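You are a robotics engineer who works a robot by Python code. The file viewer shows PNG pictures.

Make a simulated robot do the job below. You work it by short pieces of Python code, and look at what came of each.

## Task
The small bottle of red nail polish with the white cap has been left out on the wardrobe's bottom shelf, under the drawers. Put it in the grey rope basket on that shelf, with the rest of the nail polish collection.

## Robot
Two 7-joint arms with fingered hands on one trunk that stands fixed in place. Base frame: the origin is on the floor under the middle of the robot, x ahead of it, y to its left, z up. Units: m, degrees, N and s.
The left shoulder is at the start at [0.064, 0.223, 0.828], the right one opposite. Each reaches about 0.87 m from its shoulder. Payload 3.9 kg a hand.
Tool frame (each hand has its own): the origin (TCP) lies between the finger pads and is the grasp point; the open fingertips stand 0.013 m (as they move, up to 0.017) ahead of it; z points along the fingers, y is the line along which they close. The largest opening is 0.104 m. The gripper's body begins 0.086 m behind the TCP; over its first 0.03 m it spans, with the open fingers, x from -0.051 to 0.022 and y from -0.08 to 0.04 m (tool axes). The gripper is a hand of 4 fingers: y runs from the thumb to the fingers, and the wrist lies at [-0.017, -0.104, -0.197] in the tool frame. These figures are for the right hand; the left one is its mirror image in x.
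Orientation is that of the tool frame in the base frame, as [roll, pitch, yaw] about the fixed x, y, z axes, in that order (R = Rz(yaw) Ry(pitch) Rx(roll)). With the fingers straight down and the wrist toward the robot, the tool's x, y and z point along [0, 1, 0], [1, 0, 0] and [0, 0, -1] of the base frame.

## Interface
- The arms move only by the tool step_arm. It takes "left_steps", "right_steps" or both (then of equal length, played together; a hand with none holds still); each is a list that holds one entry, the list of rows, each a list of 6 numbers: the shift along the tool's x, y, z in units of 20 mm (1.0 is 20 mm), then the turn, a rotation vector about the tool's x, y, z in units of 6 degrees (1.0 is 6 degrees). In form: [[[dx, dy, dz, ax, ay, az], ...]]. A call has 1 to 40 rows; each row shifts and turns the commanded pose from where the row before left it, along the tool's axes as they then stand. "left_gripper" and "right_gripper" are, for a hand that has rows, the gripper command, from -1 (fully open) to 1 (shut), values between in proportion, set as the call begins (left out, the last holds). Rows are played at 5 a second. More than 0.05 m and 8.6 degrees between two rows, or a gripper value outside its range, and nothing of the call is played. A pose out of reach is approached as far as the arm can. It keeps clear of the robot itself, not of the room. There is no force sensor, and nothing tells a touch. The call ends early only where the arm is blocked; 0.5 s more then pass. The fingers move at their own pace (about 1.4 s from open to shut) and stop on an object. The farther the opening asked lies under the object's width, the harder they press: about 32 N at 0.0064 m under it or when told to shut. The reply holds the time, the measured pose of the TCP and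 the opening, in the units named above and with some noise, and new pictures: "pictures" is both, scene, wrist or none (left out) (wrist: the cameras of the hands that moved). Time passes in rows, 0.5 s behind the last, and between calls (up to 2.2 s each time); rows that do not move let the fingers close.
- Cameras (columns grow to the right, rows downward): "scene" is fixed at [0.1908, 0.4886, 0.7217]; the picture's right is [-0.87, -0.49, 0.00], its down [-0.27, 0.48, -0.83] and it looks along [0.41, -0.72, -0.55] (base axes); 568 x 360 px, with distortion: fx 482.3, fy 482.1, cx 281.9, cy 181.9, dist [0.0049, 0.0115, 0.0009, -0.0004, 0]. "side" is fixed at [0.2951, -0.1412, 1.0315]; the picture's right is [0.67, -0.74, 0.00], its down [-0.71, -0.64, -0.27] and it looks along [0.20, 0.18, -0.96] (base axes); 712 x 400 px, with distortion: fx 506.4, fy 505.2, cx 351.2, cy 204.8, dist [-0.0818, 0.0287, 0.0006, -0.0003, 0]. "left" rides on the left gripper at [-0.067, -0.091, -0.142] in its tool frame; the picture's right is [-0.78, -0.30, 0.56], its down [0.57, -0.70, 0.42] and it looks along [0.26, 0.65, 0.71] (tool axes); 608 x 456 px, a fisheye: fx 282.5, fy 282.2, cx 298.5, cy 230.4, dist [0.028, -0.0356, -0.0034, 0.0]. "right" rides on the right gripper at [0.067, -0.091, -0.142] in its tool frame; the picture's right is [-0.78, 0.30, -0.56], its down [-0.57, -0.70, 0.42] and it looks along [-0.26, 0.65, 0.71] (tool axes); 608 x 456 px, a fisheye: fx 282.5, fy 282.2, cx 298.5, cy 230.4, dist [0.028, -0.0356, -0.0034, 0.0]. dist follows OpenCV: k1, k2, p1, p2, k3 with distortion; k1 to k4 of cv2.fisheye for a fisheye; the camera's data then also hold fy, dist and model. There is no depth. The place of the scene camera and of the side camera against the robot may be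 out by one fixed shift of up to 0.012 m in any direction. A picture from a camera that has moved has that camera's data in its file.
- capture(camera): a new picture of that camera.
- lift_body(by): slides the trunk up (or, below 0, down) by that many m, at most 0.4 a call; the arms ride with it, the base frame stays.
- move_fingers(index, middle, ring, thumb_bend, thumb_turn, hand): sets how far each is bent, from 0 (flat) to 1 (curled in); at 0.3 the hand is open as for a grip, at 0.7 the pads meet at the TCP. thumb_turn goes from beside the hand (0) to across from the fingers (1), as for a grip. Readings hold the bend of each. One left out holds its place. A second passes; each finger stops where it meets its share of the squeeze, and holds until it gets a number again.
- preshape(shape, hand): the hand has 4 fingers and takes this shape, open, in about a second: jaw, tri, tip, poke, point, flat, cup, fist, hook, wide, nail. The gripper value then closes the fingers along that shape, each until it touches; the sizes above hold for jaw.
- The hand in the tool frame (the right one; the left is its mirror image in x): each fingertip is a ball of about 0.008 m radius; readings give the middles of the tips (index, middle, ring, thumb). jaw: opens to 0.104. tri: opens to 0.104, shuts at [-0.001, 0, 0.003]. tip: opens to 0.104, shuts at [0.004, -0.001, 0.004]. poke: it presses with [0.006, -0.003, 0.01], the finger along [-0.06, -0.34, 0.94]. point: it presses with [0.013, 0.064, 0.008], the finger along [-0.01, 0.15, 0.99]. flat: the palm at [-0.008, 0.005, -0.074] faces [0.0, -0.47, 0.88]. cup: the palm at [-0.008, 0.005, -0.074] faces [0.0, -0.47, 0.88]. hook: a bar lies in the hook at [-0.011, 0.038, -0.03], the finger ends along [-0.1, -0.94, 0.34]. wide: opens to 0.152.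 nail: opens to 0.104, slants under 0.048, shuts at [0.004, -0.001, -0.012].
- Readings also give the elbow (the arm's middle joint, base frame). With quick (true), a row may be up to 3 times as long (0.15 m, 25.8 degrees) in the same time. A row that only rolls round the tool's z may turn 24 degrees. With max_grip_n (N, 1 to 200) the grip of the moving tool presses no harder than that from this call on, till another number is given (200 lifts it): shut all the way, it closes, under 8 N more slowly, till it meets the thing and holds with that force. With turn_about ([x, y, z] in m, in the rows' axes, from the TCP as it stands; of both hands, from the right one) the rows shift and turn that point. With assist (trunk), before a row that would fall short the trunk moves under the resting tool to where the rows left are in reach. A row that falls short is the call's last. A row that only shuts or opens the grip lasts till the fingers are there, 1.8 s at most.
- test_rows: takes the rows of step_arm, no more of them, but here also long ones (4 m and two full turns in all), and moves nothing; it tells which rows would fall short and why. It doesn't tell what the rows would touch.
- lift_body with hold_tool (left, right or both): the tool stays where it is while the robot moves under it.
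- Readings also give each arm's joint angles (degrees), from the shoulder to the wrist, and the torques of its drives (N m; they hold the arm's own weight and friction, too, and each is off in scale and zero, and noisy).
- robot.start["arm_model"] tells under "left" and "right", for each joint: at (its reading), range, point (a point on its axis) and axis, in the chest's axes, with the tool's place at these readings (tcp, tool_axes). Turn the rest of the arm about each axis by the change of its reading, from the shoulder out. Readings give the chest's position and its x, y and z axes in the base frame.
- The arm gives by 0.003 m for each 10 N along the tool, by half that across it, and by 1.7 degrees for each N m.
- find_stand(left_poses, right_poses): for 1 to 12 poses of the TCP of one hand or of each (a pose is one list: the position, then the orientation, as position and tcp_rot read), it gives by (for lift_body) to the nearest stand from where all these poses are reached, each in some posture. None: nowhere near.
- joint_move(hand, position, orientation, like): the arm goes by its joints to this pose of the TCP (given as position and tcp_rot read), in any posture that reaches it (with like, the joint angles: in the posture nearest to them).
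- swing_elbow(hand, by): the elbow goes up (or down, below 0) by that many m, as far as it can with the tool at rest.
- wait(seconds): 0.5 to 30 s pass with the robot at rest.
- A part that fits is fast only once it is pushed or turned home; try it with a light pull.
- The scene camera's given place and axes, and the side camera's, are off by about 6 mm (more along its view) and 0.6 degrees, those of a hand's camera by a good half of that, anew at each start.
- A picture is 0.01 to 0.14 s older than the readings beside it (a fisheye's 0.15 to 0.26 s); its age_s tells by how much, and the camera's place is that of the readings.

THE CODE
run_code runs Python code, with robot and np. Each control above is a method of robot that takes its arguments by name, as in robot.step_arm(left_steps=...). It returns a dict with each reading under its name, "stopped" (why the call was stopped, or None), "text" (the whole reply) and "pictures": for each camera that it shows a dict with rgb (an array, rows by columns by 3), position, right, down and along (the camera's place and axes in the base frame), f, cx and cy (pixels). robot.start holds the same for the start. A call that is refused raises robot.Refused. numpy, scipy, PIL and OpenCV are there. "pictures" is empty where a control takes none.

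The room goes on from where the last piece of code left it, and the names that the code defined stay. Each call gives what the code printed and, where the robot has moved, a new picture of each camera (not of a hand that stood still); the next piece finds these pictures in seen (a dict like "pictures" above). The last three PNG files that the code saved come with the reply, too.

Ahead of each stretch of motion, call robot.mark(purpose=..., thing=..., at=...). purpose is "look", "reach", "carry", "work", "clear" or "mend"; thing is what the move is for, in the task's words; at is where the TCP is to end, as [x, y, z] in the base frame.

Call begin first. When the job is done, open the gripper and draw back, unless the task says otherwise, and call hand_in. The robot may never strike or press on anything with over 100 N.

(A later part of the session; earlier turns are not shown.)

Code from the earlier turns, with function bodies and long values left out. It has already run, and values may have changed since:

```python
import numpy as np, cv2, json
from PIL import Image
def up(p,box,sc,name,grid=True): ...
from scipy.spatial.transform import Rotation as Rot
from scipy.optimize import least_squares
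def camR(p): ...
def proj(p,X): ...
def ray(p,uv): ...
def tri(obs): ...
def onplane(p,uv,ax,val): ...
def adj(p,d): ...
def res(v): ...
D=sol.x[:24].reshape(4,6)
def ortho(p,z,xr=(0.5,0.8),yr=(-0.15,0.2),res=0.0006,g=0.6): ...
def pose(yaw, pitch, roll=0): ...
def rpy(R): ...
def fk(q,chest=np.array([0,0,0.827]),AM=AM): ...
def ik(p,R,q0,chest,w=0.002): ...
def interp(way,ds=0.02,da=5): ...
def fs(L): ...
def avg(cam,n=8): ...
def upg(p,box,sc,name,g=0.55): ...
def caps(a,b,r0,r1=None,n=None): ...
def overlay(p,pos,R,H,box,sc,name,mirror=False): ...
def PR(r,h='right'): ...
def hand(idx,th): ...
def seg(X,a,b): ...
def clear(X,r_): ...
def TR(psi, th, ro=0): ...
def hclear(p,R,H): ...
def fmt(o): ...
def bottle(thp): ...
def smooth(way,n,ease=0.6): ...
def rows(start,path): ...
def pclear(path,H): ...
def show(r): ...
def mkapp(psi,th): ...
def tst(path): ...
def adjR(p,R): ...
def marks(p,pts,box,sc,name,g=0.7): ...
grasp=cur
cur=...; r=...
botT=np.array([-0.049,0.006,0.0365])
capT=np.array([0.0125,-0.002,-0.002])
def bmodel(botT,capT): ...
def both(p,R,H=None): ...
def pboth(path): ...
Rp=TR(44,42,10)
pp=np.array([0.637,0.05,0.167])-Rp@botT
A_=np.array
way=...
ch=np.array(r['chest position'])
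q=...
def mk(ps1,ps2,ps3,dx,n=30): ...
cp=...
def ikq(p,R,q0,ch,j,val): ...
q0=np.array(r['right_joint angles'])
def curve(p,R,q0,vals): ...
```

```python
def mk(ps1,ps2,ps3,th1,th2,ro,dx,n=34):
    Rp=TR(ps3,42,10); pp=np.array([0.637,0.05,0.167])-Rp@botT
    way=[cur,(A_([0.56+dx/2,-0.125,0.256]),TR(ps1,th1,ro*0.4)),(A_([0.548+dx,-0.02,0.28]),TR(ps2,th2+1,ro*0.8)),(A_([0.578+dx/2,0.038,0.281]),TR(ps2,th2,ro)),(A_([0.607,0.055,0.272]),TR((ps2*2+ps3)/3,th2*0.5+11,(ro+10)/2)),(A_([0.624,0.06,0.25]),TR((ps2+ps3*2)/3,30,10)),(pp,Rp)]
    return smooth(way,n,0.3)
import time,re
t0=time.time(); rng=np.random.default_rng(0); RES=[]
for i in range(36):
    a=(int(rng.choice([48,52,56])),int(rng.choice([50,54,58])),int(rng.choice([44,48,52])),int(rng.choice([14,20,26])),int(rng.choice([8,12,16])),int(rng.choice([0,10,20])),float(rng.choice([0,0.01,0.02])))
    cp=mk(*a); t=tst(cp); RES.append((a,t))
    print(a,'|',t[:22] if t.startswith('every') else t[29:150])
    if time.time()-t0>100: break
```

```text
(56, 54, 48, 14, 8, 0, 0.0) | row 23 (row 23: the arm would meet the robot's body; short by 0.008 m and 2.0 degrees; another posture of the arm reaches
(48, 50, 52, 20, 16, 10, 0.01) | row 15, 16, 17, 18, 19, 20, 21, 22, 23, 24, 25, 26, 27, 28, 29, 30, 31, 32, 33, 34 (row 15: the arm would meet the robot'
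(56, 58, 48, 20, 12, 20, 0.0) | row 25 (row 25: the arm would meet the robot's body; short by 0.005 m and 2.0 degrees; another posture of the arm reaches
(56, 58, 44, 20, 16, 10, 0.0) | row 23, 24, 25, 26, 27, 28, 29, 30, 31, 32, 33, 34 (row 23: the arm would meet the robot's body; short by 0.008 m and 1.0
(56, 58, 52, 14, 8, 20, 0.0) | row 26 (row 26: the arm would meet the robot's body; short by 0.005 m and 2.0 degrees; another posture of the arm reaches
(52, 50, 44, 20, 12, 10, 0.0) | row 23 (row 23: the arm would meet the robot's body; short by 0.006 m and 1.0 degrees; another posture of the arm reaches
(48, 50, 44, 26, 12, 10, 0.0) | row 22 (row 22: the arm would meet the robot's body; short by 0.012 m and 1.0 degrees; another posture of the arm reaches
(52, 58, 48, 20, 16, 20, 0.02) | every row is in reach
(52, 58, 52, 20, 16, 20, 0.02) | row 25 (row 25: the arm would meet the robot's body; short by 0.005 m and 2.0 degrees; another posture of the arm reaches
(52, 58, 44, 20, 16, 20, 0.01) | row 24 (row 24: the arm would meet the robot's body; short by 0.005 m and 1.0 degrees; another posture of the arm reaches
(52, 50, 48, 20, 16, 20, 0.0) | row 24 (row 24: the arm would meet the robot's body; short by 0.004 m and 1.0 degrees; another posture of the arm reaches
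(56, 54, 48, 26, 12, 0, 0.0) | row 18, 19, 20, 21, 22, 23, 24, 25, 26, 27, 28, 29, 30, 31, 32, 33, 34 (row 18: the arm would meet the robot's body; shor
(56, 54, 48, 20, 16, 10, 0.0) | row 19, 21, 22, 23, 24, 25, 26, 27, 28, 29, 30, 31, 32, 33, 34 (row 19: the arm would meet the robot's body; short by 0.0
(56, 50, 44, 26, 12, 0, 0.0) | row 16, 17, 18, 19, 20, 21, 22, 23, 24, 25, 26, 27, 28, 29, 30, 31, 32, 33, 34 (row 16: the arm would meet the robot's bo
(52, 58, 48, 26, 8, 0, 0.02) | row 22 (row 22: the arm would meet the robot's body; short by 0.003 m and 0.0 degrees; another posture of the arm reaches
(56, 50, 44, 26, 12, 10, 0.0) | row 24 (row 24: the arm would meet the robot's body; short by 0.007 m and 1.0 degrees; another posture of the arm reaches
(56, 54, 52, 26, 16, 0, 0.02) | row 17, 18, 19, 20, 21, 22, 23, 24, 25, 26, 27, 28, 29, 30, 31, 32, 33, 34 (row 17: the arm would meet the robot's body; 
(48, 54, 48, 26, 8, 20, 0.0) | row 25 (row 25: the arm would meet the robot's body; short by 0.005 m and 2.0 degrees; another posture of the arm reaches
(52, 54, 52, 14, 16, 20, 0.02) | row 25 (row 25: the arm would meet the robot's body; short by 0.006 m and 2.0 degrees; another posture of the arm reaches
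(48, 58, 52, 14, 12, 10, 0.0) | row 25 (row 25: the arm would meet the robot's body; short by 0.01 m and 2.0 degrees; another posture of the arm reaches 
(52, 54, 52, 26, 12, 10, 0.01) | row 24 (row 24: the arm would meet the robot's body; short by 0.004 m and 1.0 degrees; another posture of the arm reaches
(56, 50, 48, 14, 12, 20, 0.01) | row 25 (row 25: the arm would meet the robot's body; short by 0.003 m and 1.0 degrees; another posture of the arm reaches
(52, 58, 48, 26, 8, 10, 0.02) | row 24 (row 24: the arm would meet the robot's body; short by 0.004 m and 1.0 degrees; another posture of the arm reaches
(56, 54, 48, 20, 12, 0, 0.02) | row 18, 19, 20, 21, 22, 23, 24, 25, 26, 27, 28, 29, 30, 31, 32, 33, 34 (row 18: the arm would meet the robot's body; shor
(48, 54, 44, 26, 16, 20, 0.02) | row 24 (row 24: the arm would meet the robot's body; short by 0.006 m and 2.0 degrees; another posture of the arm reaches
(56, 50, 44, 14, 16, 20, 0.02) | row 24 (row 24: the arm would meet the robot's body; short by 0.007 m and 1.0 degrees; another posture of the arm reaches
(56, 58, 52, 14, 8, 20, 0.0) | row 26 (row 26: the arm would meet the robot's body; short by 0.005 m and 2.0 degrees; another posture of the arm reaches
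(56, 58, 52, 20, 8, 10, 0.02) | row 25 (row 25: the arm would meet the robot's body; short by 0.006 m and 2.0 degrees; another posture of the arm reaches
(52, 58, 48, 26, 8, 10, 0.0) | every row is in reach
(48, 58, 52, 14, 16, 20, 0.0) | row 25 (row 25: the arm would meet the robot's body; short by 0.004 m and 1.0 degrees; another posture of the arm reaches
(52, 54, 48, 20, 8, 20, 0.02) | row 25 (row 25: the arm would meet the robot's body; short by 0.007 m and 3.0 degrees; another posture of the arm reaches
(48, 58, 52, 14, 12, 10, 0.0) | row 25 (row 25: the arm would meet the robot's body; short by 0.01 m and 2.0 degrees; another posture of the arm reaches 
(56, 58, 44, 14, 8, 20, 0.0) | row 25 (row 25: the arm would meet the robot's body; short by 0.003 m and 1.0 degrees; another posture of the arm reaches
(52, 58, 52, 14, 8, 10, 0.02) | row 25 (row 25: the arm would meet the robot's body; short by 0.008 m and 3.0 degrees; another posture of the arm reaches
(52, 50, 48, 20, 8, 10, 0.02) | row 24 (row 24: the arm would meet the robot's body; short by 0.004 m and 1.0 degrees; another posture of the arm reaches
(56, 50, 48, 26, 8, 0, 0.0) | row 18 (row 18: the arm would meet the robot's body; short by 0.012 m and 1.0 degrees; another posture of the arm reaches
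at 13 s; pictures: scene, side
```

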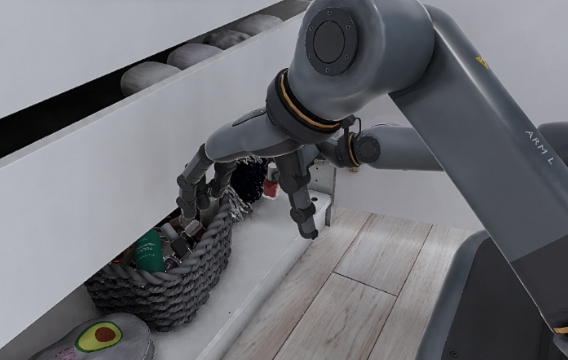

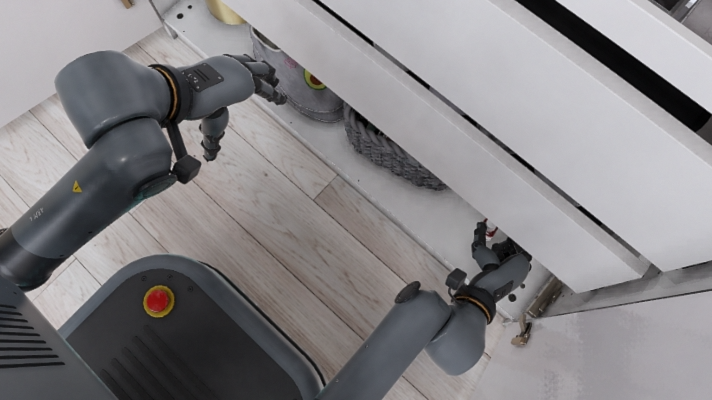

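```python
def seg1(ps2,th2,ro,n=18):
    return smooth([cur,(A_([0.56,-0.125,0.256]),TR(52,24,ro*0.4)),(A_([0.552,-0.025,0.279]),TR(ps2,th2+2,ro*0.8)),(A_([0.583,0.04,0.281]),TR(ps2,th2,ro))],n,0.5)
def seg2(st,psa,psb,ps3,tha,ro,n=20,zb=0.167):
    Rp=TR(ps3,42,10); pp=np.array([0.637,0.05,zb])-Rp@botT
    return smooth([st,(A_([0.607,0.055,0.272]),TR(psa,tha,ro)),(A_([0.624,0.06,0.25]),TR(psb,29,(ro+10)/2)),(pp,Rp)],n,0.4)
for a in ((58,8,10),(56,8,16),(54,6,10)):
    s1=seg1(*a); print(a,fmt(pboth(s1)),tst(s1)[:60])
    for b in ((54,50,48,14,10),(48,45,45,12,12),(44,42,44,12,10),(50,46,46,14,18)):
        s2=seg2(s1[-1],*b,n=22); t=tst(s1+s2); print('    ',b,fmt(pboth(s2)),'|',t[:22] if t.startswith('every') else t[29:130])
```

```text
(58, 8, 10) drawer 22 rim 34 roll 32 green 106 door 52 b_rim 11 b_roll 32 b_green 55 every row is in reach
     (54, 50, 48, 14, 10) drawer 19 rim 6 roll 15 green 33 door 221 b_rim 15 b_roll 58 b_green -3 | row 24 (row 24: the arm would meet the robot's body; short by 0.004 m and 1.0 degrees; another postur
     (48, 45, 45, 12, 12) drawer 20 rim 6 roll 18 green 32 door 223 b_rim 15 b_roll 59 b_green -2 | row 23 (row 23: the arm would meet the robot's body; short by 0.004 m and 1.0 degrees; another postur
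     (44, 42, 44, 12, 10) drawer 20 rim 6 roll 18 green 32 door 224 b_rim 15 b_roll 59 b_green -2 | row 24 (row 24: the arm would meet the robot's body; short by 0.004 m and 2.0 degrees; another postur
     (50, 46, 46, 14, 18) drawer 20 rim 6 roll 17 green 32 door 222 b_rim 15 b_roll 59 b_green -2 | row 27 (row 27: the arm would meet the robot's body; short by 0.005 m and 2.0 degrees; another postur
(56, 8, 16) drawer 20 rim 37 roll 33 green 105 door 52 b_rim 13 b_roll 29 b_green 55 every row is in reach
     (54, 50, 48, 14, 10) drawer 19 rim 6 roll 15 green 33 door 224 b_rim 18 b_roll 58 b_green -3 | every row is in reach
     (48, 45, 45, 12, 12) drawer 20 rim 6 roll 18 green 32 door 226 b_rim 18 b_roll 59 b_green -2 | row 24 (row 24: the arm would meet the robot's body; short by 0.005 m and 2.0 degrees; another postur
     (44, 42, 44, 12, 10) drawer 20 rim 6 roll 18 green 32 door 227 b_rim 18 b_roll 59 b_green -2 | row 23 (row 23: the arm would meet the robot's body; short by 0.004 m and 2.0 degrees; another postur
     (50, 46, 46, 14, 18) drawer 20 rim 6 roll 17 green 32 door 225 b_rim 18 b_roll 59 b_green -2 | row 26 (row 26: the arm would meet the robot's body; short by 0.004 m and 2.0 degrees; another postur
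(54, 6, 10) drawer 25 rim 33 roll 34 green 106 door 52 b_rim 12 b_roll 31 b_green 55 every row is in reach
     (54, 50, 48, 14, 10) drawer 19 rim 6 roll 15 green 33 door 235 b_rim 16 b_roll 58 b_green -3 | row 26 (row 26: the arm would meet the robot's body; short by 0.004 m and 2.0 degrees; another postur
     (48, 45, 45, 12, 12) drawer 20 rim 6 roll 18 green 32 door 238 b_rim 16 b_roll 59 b_green -2 | every row is in reach
     (44, 42, 44, 12, 10) drawer 20 rim 6 roll 18 green 32 door 239 b_rim 16 b_roll 59 b_green -2 | every row is in reach
     (50, 46, 46, 14, 18) drawer 20 rim 6 roll 17 green 32 door 236 b_rim 16 b_roll 59 b_green -2 | row 28 (row 28: the arm would meet the robot's body; short by 0.003 m and 2.0 degrees; another postur
at 13 s; pictures: scene, side
```

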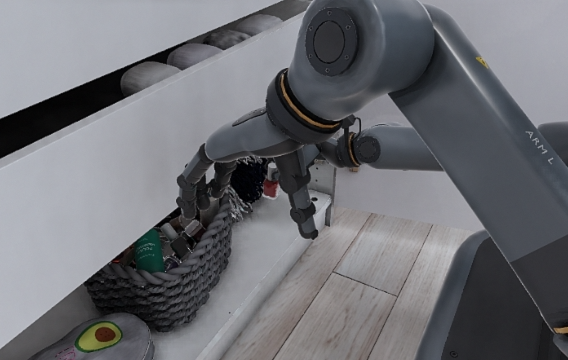

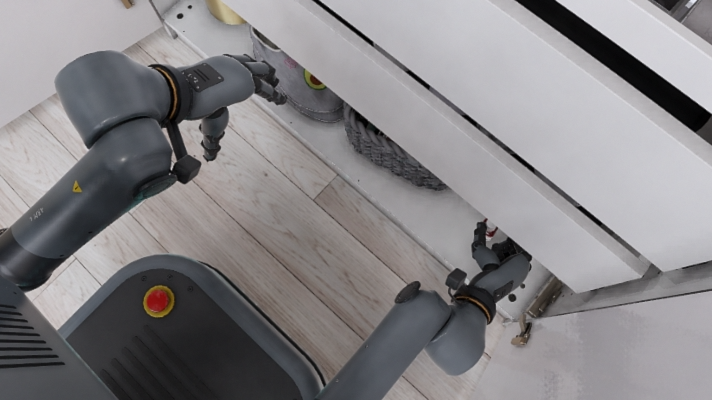

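```python
s1=smooth([cur,(A_([0.56,-0.125,0.257]),TR(52,24,4)),(A_([0.552,-0.025,0.281]),TR(54,8,8)),(A_([0.583,0.04,0.284]),TR(54,6,10))],18,0.5)
t=tst(s1); print(fmt(pboth(s1)),t)
if t.startswith('every'):
    robot.mark(purpose="carry",thing="small bottle of red nail polish to the grey rope basket",at=[0.63,0.063,0.227])
    r=robot.step_arm(right_steps=rows(cur,s1)); show(r); cur=PR(r); print(s1[-1][0],rpy(s1[-1][1]))
```

```text
drawer 22 rim 36 roll 35 green 108 door 52 b_rim 14 b_roll 31 b_green 58 every row is in reach
{'stopped': None, 'time': 17.3, 'right_position': [0.583, 0.0401, 0.2854], 'right_tcp_rot': [121.5, -78.2, 113.0], 'right_finger_gap': 0.0123, 'right_shape': 'tip', 'right_bend': [0.68, 1.0, 1.0, 0.64, 1.0], 'right_fingertips': [[0.0084, 0.0108, 0.0041], [-0.0114, -0.0028, -0.0571], [-0.0302, -0.0035, -0.0646], [0.001, -0.0169, 0.0035]], 'right_joint angles': [0.3, -4.9, -29.9, 71.4, 35.3, 21.6, 40.4], 'right_joint torques': [5.22, -3.89, -1.05, 10.2, -1.49, 1.06, 0.02], 'right_elbow': [0.0936, -0.1837, 0.4333], "right joints allow a turn about the tool's z of": [0.0, -50.0], 'chest position': [0.0011, -0.0005, 0.7161]}
[0.583 0.04  0.284] [121.1853 -78.3538 113.3401]
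at 17 s; pictures: scene, right, side
```

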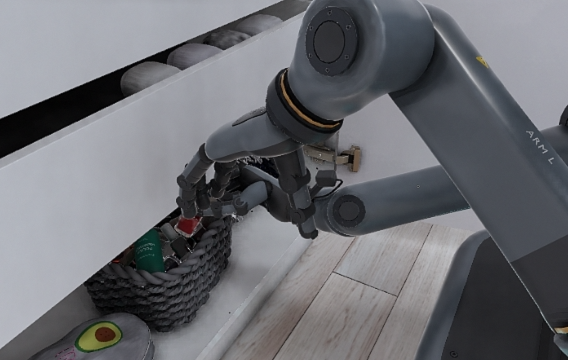

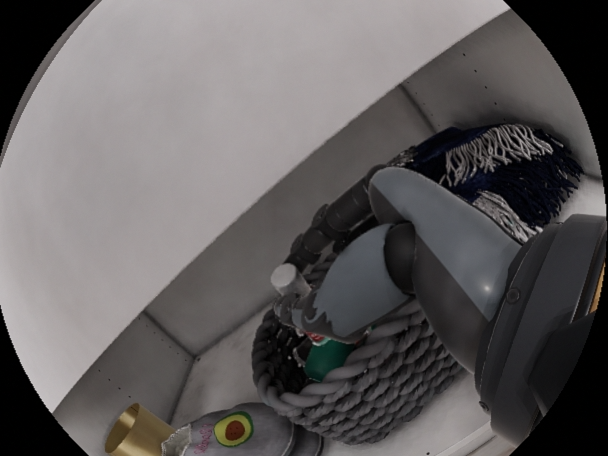

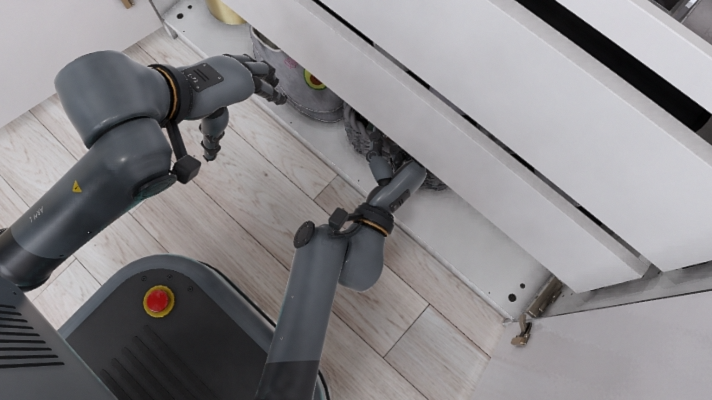

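```python
R6=adjR(avg('right',3),cur[1]); L6=adj(avg('left',6),D[3]); Sc6=adj(avg('scene',6),D[0])
def wire(p,pos,R,box,sc,name,bt=None,ct=None,g=0.6):
    bt=botT if bt is None else bt; ct=capT if ct is None else ct
    upg(p,box,sc,name,g); im=np.array(Image.open(name))
    d=(bt-ct)/np.linalg.norm(bt-ct); e1=grasp[1].T@np.array([1,0,0.]); e1-=d*(e1@d); e1/=np.linalg.norm(e1); e2=np.cross(d,e1)
    def px(X): u,v=proj(p,pos+R@X)[0]; return (int((u-box[0]+.5)*sc),int((v-box[1]+.5)*sc))
    cs=[(e1*a+e2*b)*0.0135 for a,b in((1,1),(1,-1),(-1,-1),(-1,1))]
    for i in range(4):
        for h in(0,0.038): cv2.line(im,px(bt+cs[i]-d*h),px(bt+cs[(i+1)%4]-d*h),(0,255,0),1)
        cv2.line(im,px(bt+cs[i]),px(bt+cs[i]-d*0.038),(0,255,0),1)
    cv2.circle(im,px(ct),3,(0,0,255),-1); cv2.circle(im,px(A_([0,0,0.])),2,(255,255,0),-1)
    Image.fromarray(im).save(name)
wire(Sc6,*cur,(140,170,260,280),9,'a.png'); wire(L6,*cur,(335,110,455,220),9,'b.png'); wire(R6,*cur,(240,240,400,400),6,'c.png')
```

```text
at 18 s; pictures: a.png, b.png, c.png
```

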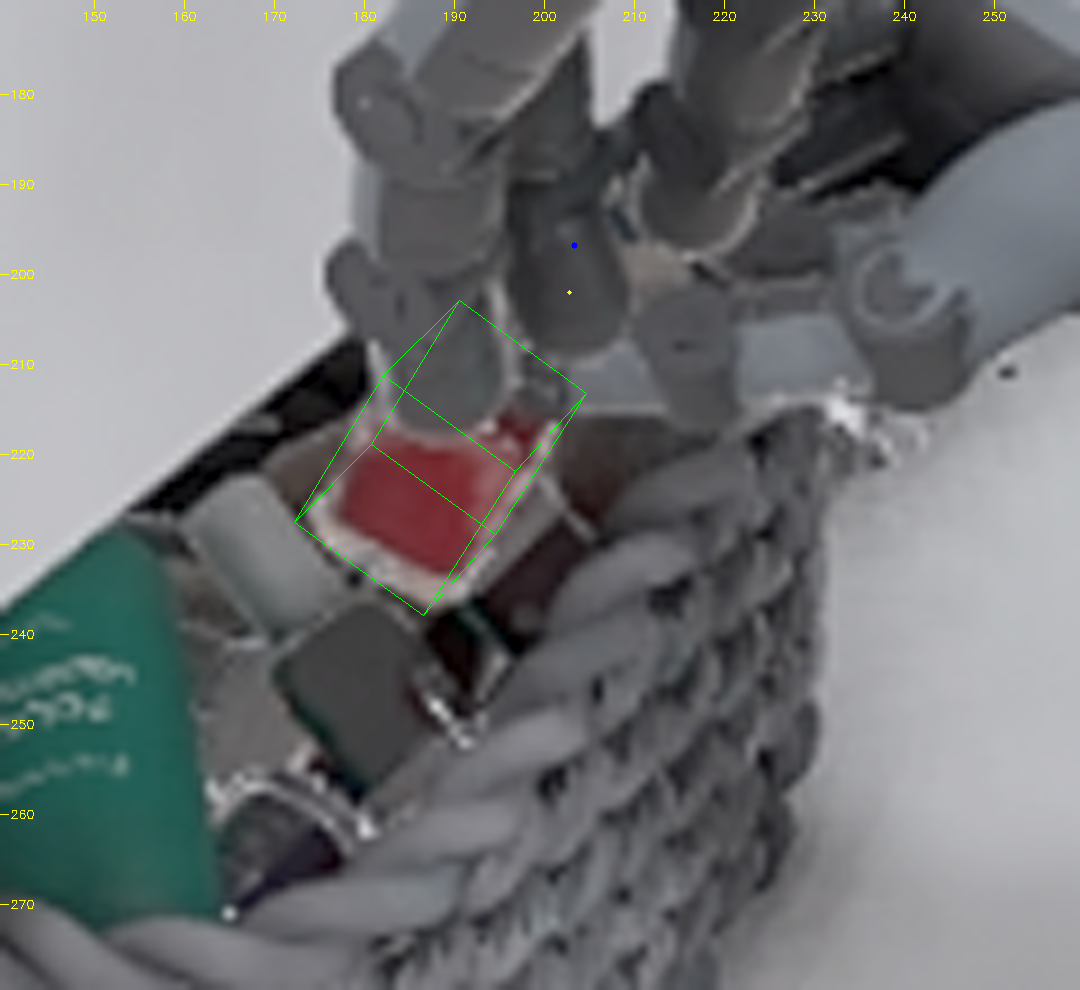

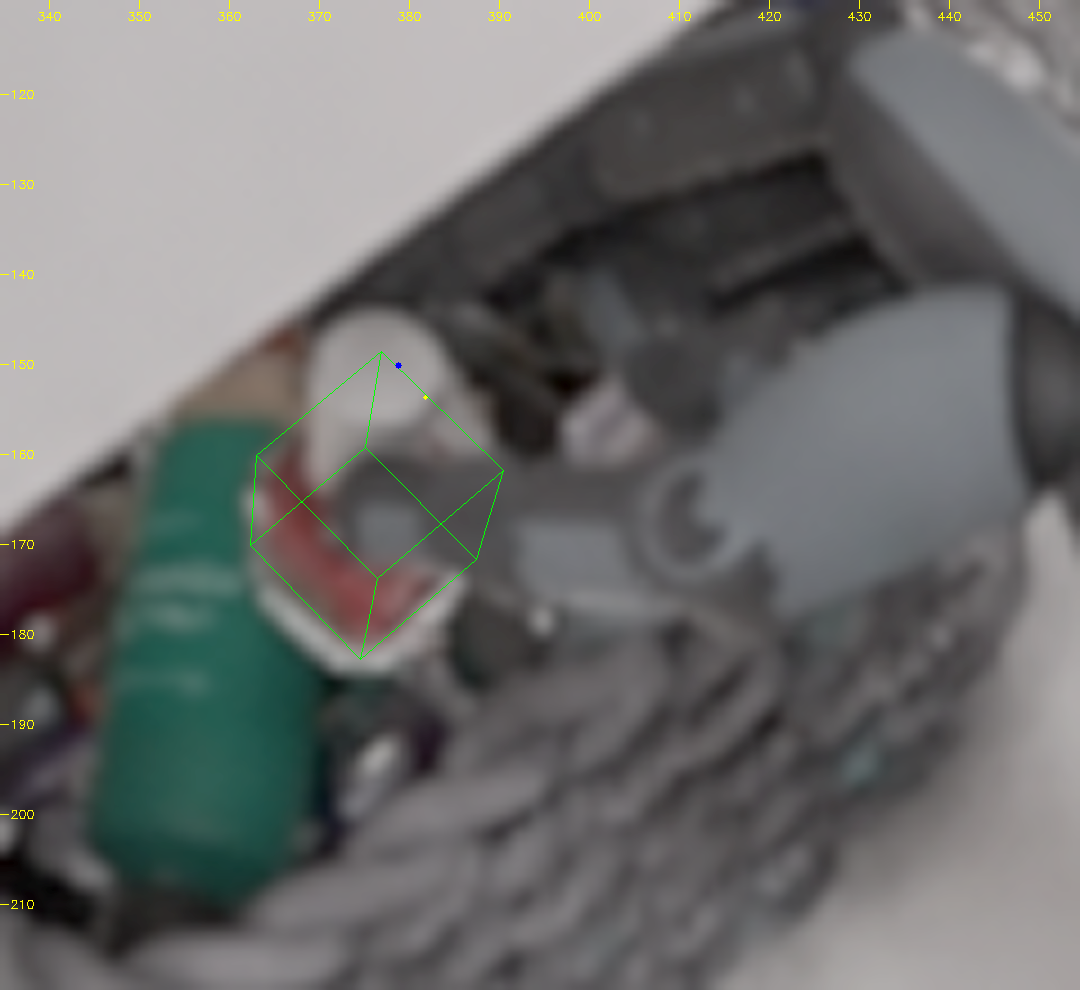

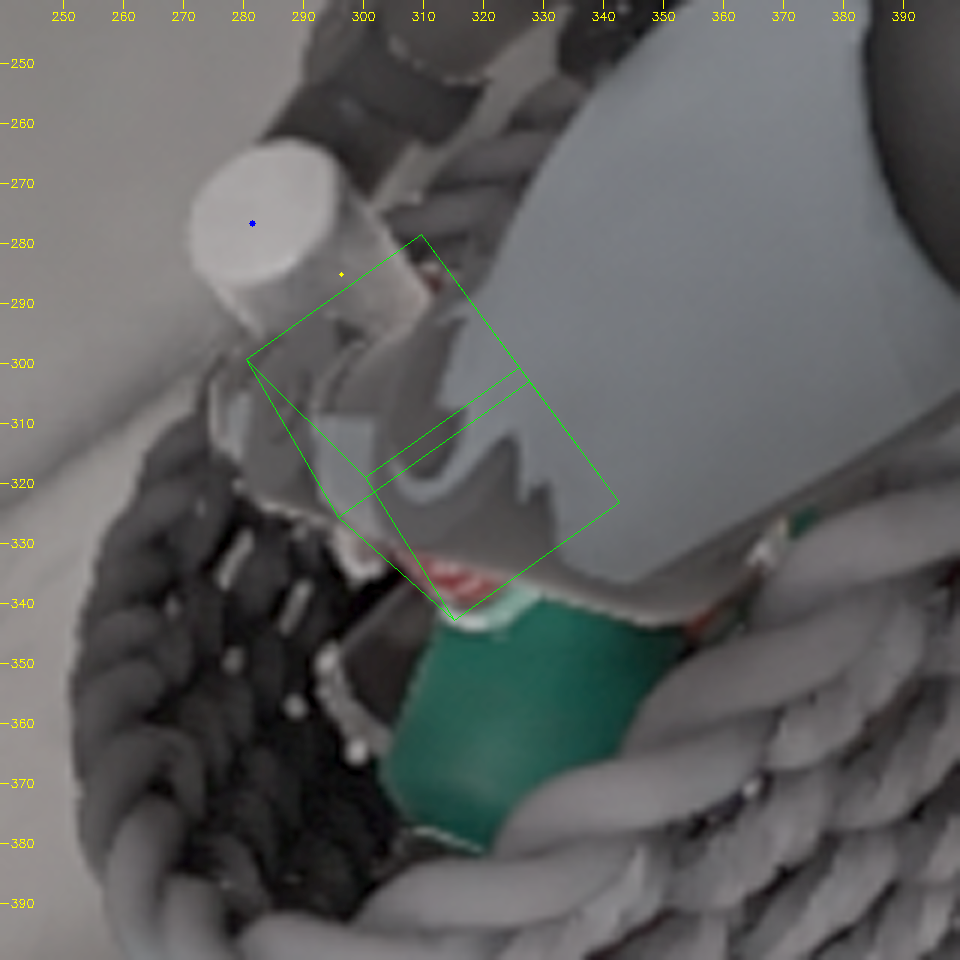

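```python
botT=botT+np.array([0,-0.0015,0]); B,dB=bmodel(botT,capT)
def seg2(st,psa,psb,ps3,tha,ro,n=16,g=(0.635,0.048,0.168),th=43):
    Rp=TR(ps3,th,10); pp=np.array(g)-Rp@botT
    return smooth([st,(A_([0.606,0.051,0.273]),TR(psa,tha,ro)),(A_([0.623,0.056,0.251]),TR(psb,29,(ro+10)/2)),(pp,Rp)],n,0.6)
for n in (16,22):
  for b in ((52,49,48,14,10),(48,45,45,12,12),(44,42,44,12,10),(50,46,46,14,10),(47,43,42,14,8)):
    s2=seg2(cur,*b,n=n); t=tst(s2); print(n,b,s2[-1][0].round(3),fmt(pboth(s2)),'|',t[:22] if t.startswith('every') else t[29:130])
```

```text
16 (52, 49, 48, 14, 10) [0.629 0.061 0.228] drawer 16 rim 7 roll 14 green 35 door 236 b_rim 19 b_roll 57 b_green 1 | every row is in reach
16 (48, 45, 45, 12, 12) [0.63  0.061 0.228] drawer 17 rim 7 roll 16 green 34 door 238 b_rim 19 b_roll 57 b_green 1 | every row is in reach
16 (44, 42, 44, 12, 10) [0.63  0.061 0.228] drawer 17 rim 7 roll 17 green 34 door 239 b_rim 19 b_roll 57 b_green 1 | every row is in reach
16 (50, 46, 46, 14, 10) [0.63  0.061 0.228] drawer 17 rim 7 roll 16 green 34 door 237 b_rim 19 b_roll 57 b_green 1 | every row is in reach
16 (47, 43, 42, 14, 8) [0.631 0.061 0.228] drawer 17 rim 7 roll 18 green 33 door 238 b_rim 18 b_roll 57 b_green 1 | every row is in reach
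22 (52, 49, 48, 14, 10) [0.629 0.061 0.228] drawer 16 rim 7 roll 14 green 35 door 236 b_rim 19 b_roll 57 b_green 1 | every row is in reach
22 (48, 45, 45, 12, 12) [0.63  0.061 0.228] drawer 17 rim 7 roll 16 green 34 door 237 b_rim 19 b_roll 57 b_green 1 | every row is in reach
22 (44, 42, 44, 12, 10) [0.63  0.061 0.228] drawer 17 rim 7 roll 17 green 34 door 238 b_rim 19 b_roll 57 b_green 1 | every row is in reach
22 (50, 46, 46, 14, 10) [0.63  0.061 0.228] drawer 17 rim 7 roll 16 green 34 door 236 b_rim 19 b_roll 57 b_green 1 | every row is in reach
22 (47, 43, 42, 14, 8) [0.631 0.061 0.228] drawer 17 rim 7 roll 18 green 33 door 237 b_rim 18 b_roll 57 b_green 1 | every row is in reach
at 18 s; pictures: scene, side
```

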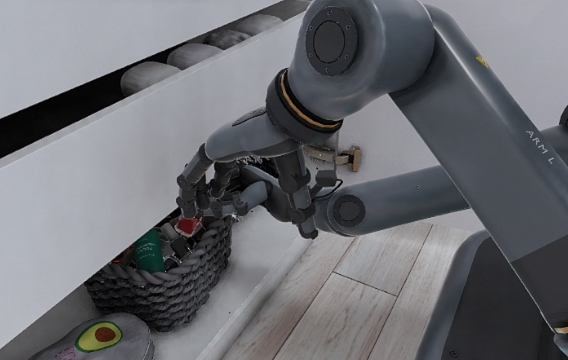

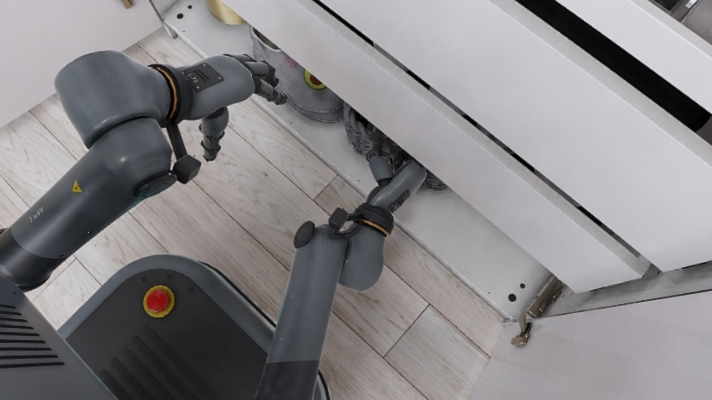

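```python
s2=seg2(cur,48,45,45,12,11,n=20); t=tst(s2); print(t)
if t.startswith('every'):
    robot.mark(purpose="carry",thing="small bottle of red nail polish into the grey rope basket",at=[float(v) for v in s2[-1][0].round(3)])
    r=robot.step_arm(right_steps=rows(cur,s2)); show(r); cur=PR(r); print(s2[-1][0],rpy(s2[-1][1]),cur[0]+cur[1]@botT)
    R7=adjR(avg('right',3),cur[1]); L7=adj(avg('left',6),D[3]); Sc7=adj(avg('scene',6),D[0])
    wire(Sc7,*cur,(130,185,250,295),8,'a.png'); wire(L7,*cur,(335,120,455,230),8,'b.png'); wire(R7,*cur,(220,220,400,400),5,'c.png')
```

```text
every row is in reach
{'stopped': None, 'time': 23.2, 'right_position': [0.6288, 0.0611, 0.2272], 'right_tcp_rot': [169.3, -46.2, 60.0], 'right_finger_gap': 0.0129, 'right_shape': 'tip', 'right_bend': [0.68, 1.0, 1.0, 0.63, 1.0], 'right_fingertips': [[0.0084, 0.0108, 0.0041], [-0.0114, -0.0028, -0.0571], [-0.0302, -0.0035, -0.0646], [0.0003, -0.0172, 0.003]], 'right_joint angles': [30.7, 10.8, -51.8, 67.9, 149.4, 46.2, -47.5], 'right_joint torques': [9.33, -1.42, 4.45, 8.16, -0.45, -0.25, 0.02], 'right_elbow': [0.2414, -0.2401, 0.4777], "right joints allow a turn about the tool's z of": [60.0, -360.0], 'chest position': [-0.0002, 0.0005, 0.716]}
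[0.6299 0.0612 0.2276] [169.4515 -46.0745  59.4961] [0.6342 0.048  0.1676]
at 23 s; pictures: scene, right, side, a.png, b.png, c.png
```

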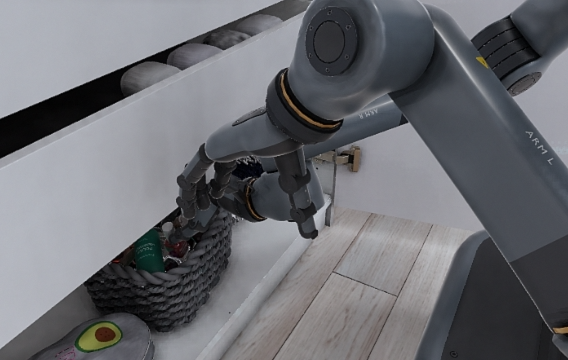

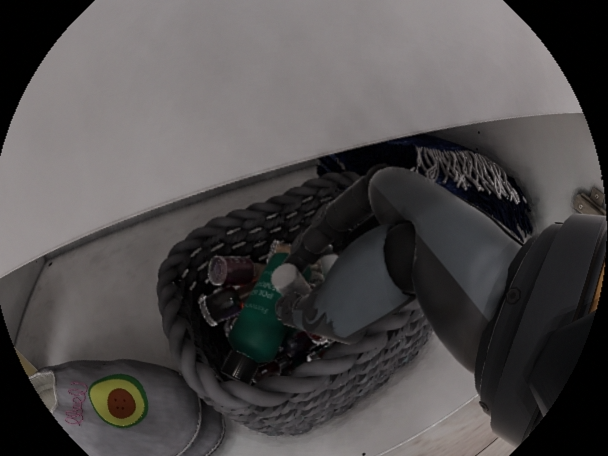

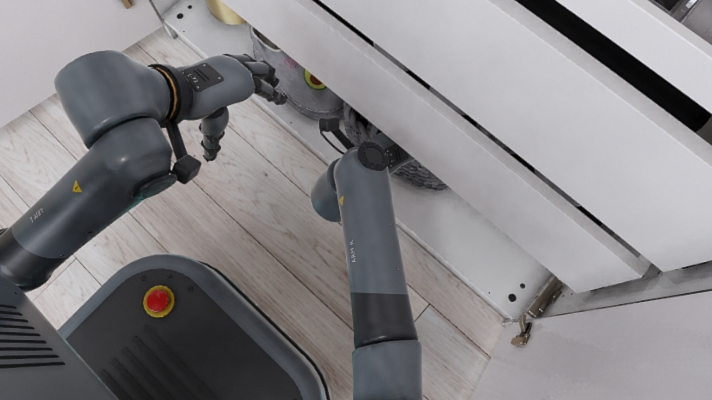

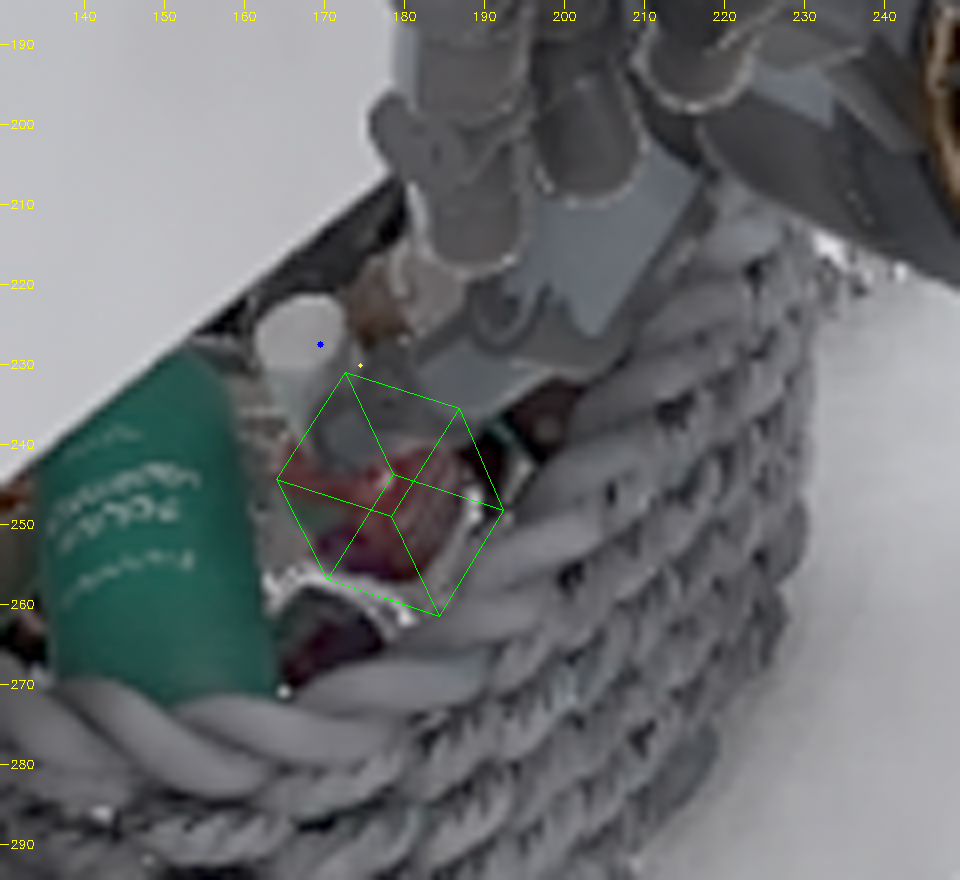

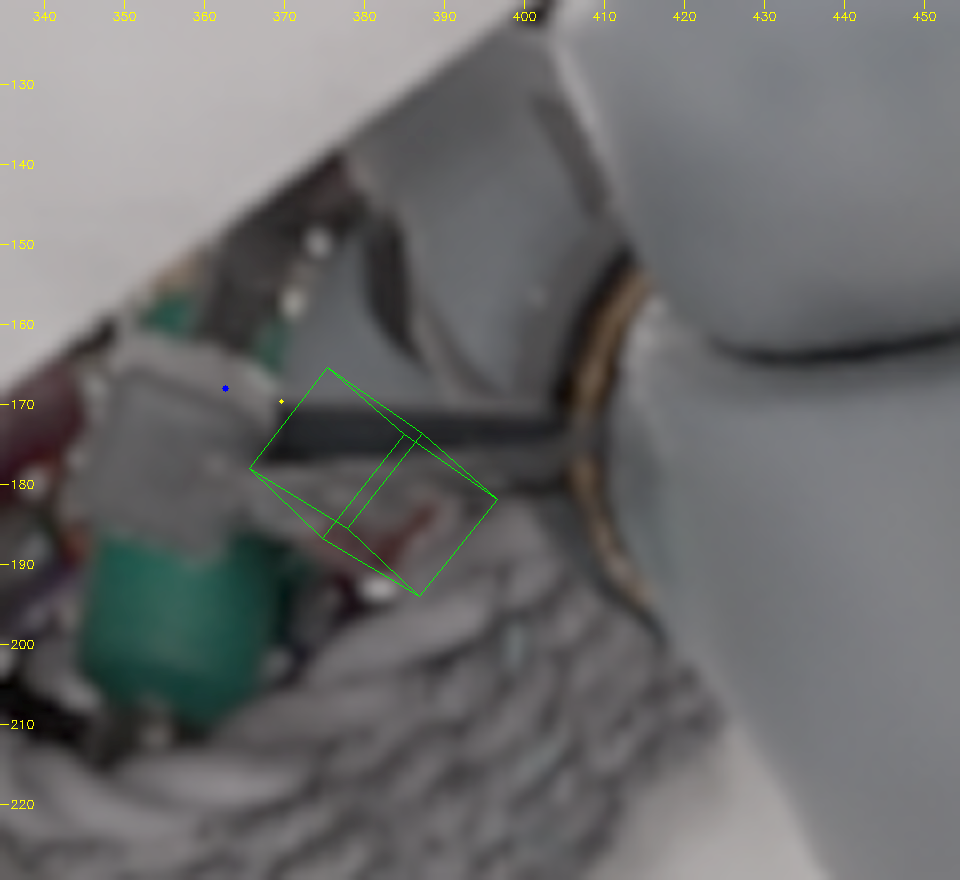

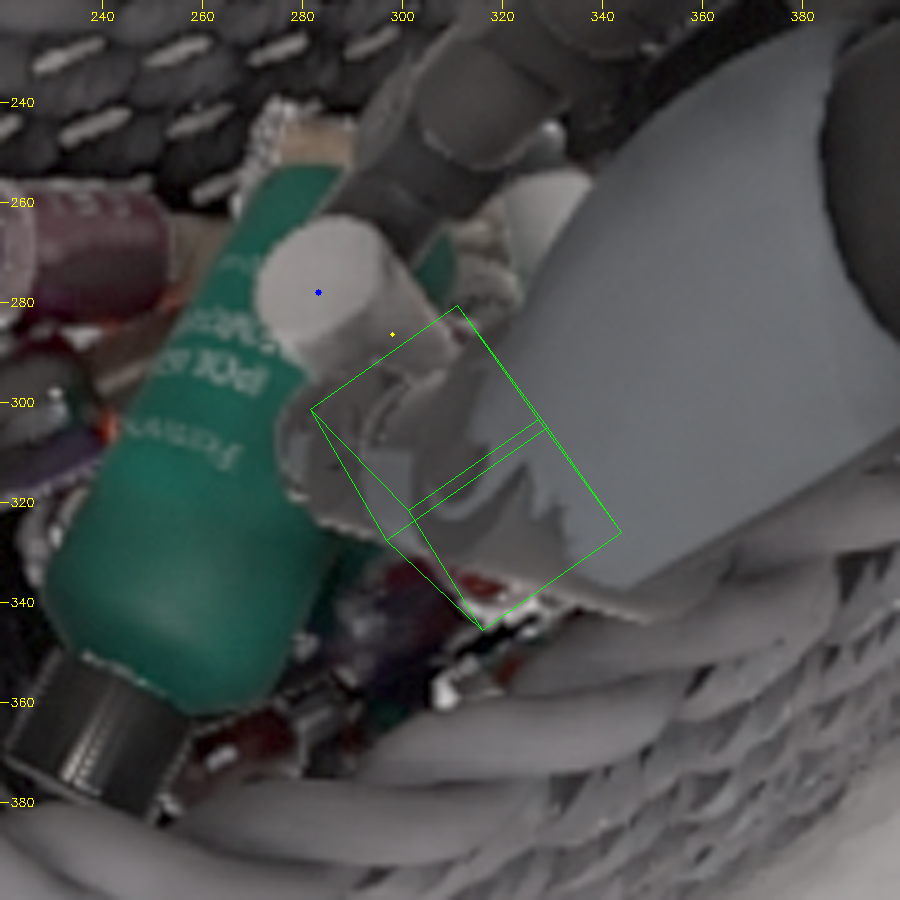

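```python
robot.mark(purpose="clear",thing="small bottle of red nail polish",at=[float(v) for v in cur[0].round(3)])
r=robot.step_arm(right_steps=[[[0,0,0,0,0,0]]*3],right_gripper=0.15); show(r); cur=PR(r)
R8=adjR(avg('right',3),cur[1]); L8=adj(avg('left',6),D[3]); Sc8=adj(avg('scene',6),D[0])
wire(Sc8,*cur,(130,185,250,295),8,'a.png'); wire(L8,*cur,(335,120,455,230),8,'b.png'); wire(R8,*cur,(220,220,400,400),5,'c.png')
```

```text
{'stopped': None, 'time': 25.1, 'right_position': [0.6288, 0.0609, 0.2269], 'right_tcp_rot': [169.3, -46.3, 60.0], 'right_finger_gap': 0.0439, 'right_shape': 'tip', 'right_bend': [0.54, 0.93, 0.95, 0.53, 1.0], 'right_fingertips': [[0.0091, 0.0288, 0.0037], [-0.011, -0.0047, -0.0462], [-0.0307, -0.0073, -0.0542], [0.0, -0.0308, 0.0022]], 'right_joint angles': [30.7, 10.7, -51.8, 67.8, 149.4, 46.2, -47.5], 'right_joint torques': [9.1, -1.68, 4.33, 8.16, -0.49, -0.24, 0.05], 'right_elbow': [0.2414, -0.2401, 0.4777], "right joints allow a turn about the tool's z of": [60.0, -360.0], 'chest position': [-0.0002, 0.0005, 0.716]}
at 25 s; pictures: scene, right, side, a.png, b.png, c.png
```

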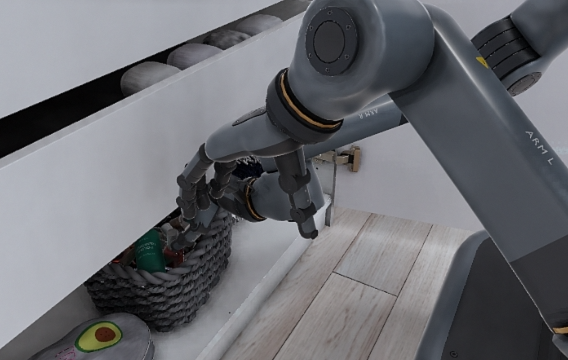

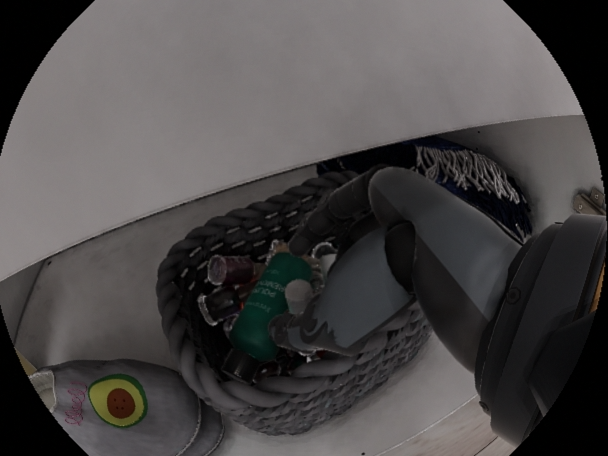

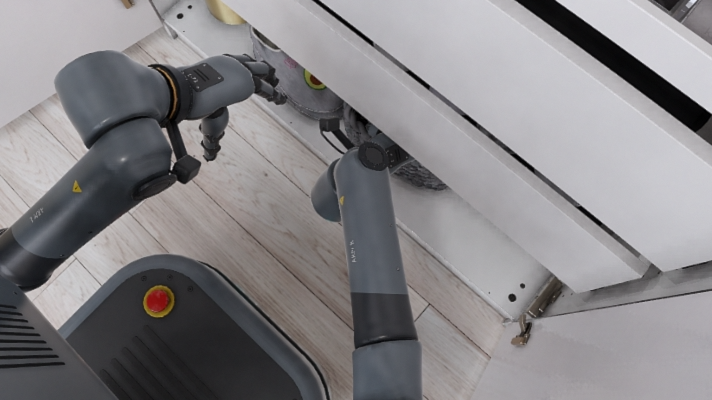

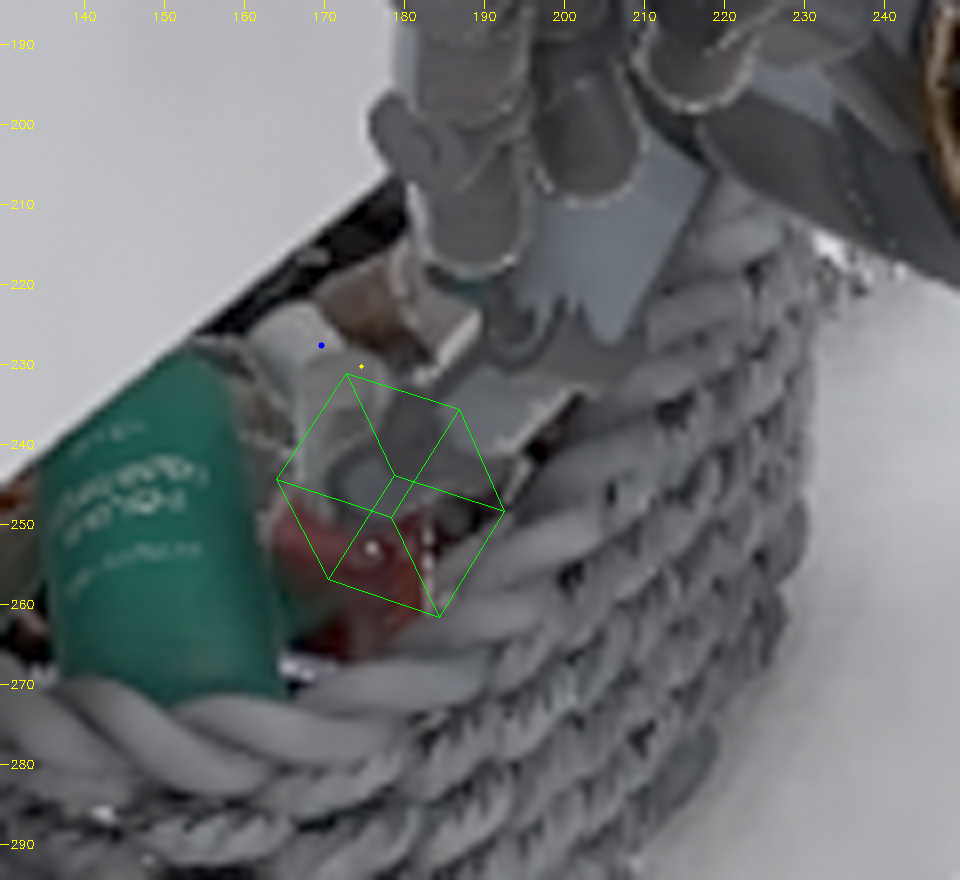

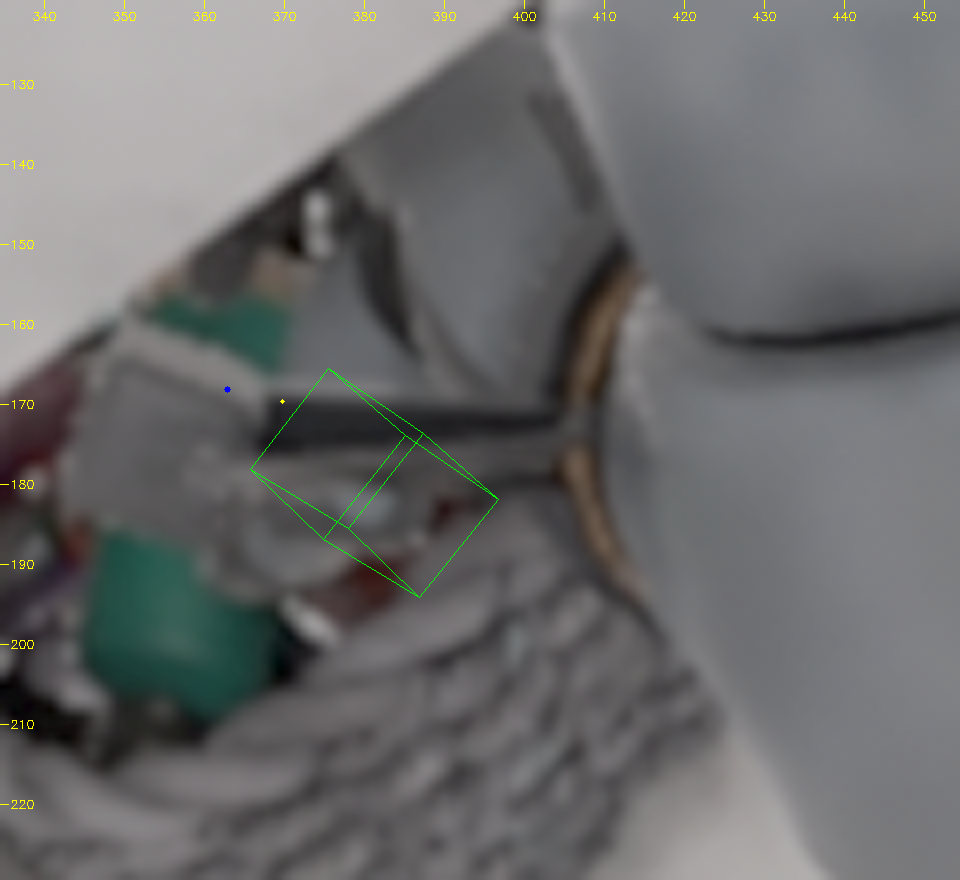

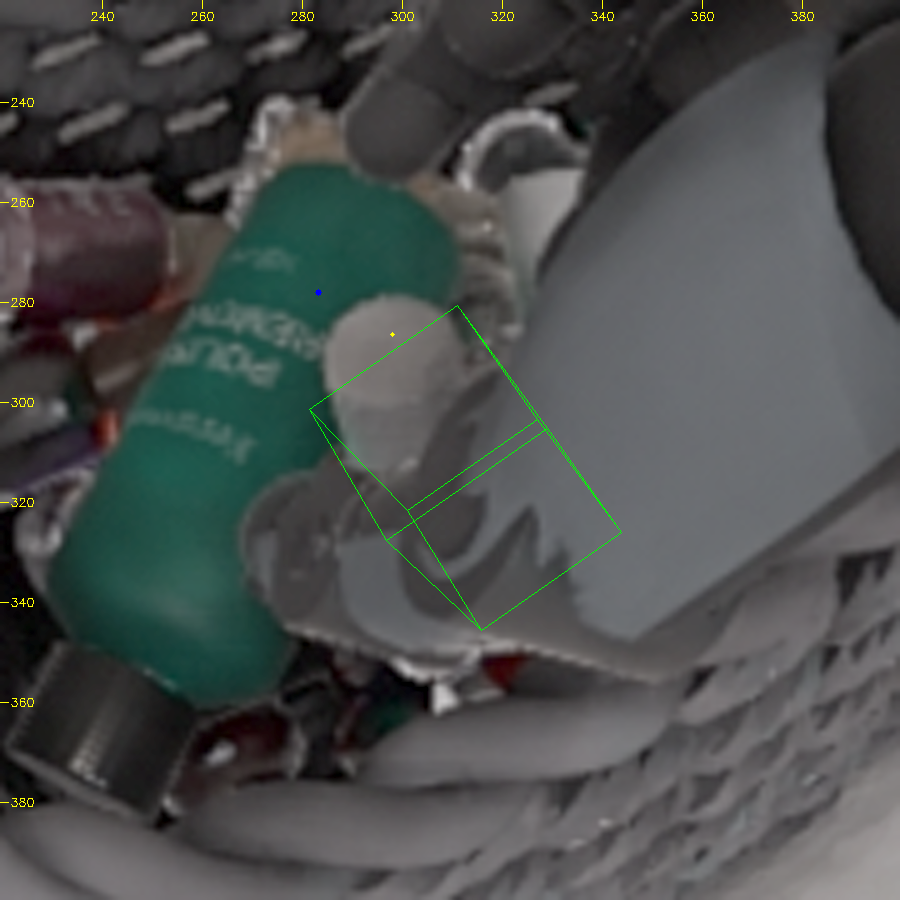

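```python
capN,e=tri([(Sc8,(171.7,233.5)),(R8,(298.5,290))]); print(capN,e)
Hn=hand(r['right_fingertips'][0],r['right_fingertips'][3])
def capclear(p,R,H): 
    X=H[:,:3]@R.T+p; return np.min(seg(X,capN-[0,0,0.003],capN-[0.002,-0.002,0.05])-0.011-H[:,3])
way=[cur,(A_([0.615,0.052,0.249]),TR(46,31,10)),(A_([0.585,0.03,0.27]),TR(50,19,9)),(A_([0.53,-0.02,0.282]),TR(54,15,8)),(A_([0.475,-0.075,0.29]),TR(58,18,6))]
s3=smooth(way,20,0.6)
for p,R in [cur]+s3: print(p.round(3),'cap %.0f'%(capclear(p,R,Hn)*1000),fmt(hclear(p,R,Hn)))
print(tst(s3))
```

```text
[0.6367 0.0599 0.2156] [array([0.4, 0.4]), array([-0.4, -1.1])]
[0.629 0.061 0.227] cap 11 drawer 18 shelf 123 rim 6 roll 16 green 35 door 294
[0.627 0.06  0.23 ] cap 13 drawer 19 shelf 126 rim 7 roll 17 green 39 door 292
[0.625 0.058 0.234] cap 16 drawer 19 shelf 129 rim 9 roll 17 green 44 door 290
[0.622 0.056 0.239] cap 20 drawer 19 shelf 132 rim 11 roll 17 green 50 door 286
[0.618 0.054 0.245] cap 26 drawer 20 shelf 136 rim 14 roll 18 green 57 door 282
[0.613 0.051 0.251] cap 33 drawer 20 shelf 140 rim 18 roll 19 green 65 door 276
[0.607 0.047 0.257] cap 40 drawer 20 shelf 143 rim 21 roll 21 green 74 door 268
[0.6   0.041 0.262] cap 49 drawer 20 shelf 146 rim 25 roll 23 green 84 door 259
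[0.591 0.035 0.267] cap 58 drawer 20 shelf 149 rim 29 roll 28 green 95 door 249
[0.581 0.026 0.272] cap 69 drawer 19 shelf 152 rim 35 roll 34 green 108 door 238
[0.569 0.016 0.275] cap 81 drawer 19 shelf 154 rim 44 roll 43 green 121 door 226
[0.557 0.005 0.278] cap 95 drawer 20 shelf 156 rim 54 roll 54 green 135 door 214
[ 0.544 -0.006  0.28 ] cap 109 drawer 21 shelf 157 rim 66 roll 67 green 150 door 202
[ 0.532 -0.018  0.282] cap 123 drawer 22 shelf 159 rim 78 roll 78 green 164 door 190
[ 0.521 -0.029  0.283] cap 137 drawer 23 shelf 161 rim 90 roll 87 green 177 door 179
[ 0.51  -0.039  0.285] cap 150 drawer 26 shelf 162 rim 102 roll 96 green 189 door 168
[ 0.501 -0.049  0.286] cap 162 drawer 30 shelf 164 rim 110 roll 105 green 201 door 158
[ 0.492 -0.057  0.287] cap 173 drawer 35 shelf 167 rim 117 roll 114 green 211 door 150
[ 0.485 -0.065  0.289] cap 182 drawer 40 shelf 169 rim 124 roll 121 green 220 door 142
[ 0.479 -0.071  0.289] cap 189 drawer 44 shelf 171 rim 130 roll 128 green 227 door 136
[ 0.475 -0.075  0.29 ] cap 195 drawer 47 shelf 172 rim 134 roll 133 green 232 door 132
every row is in reach
at 25 s; pictures: scene, side
```

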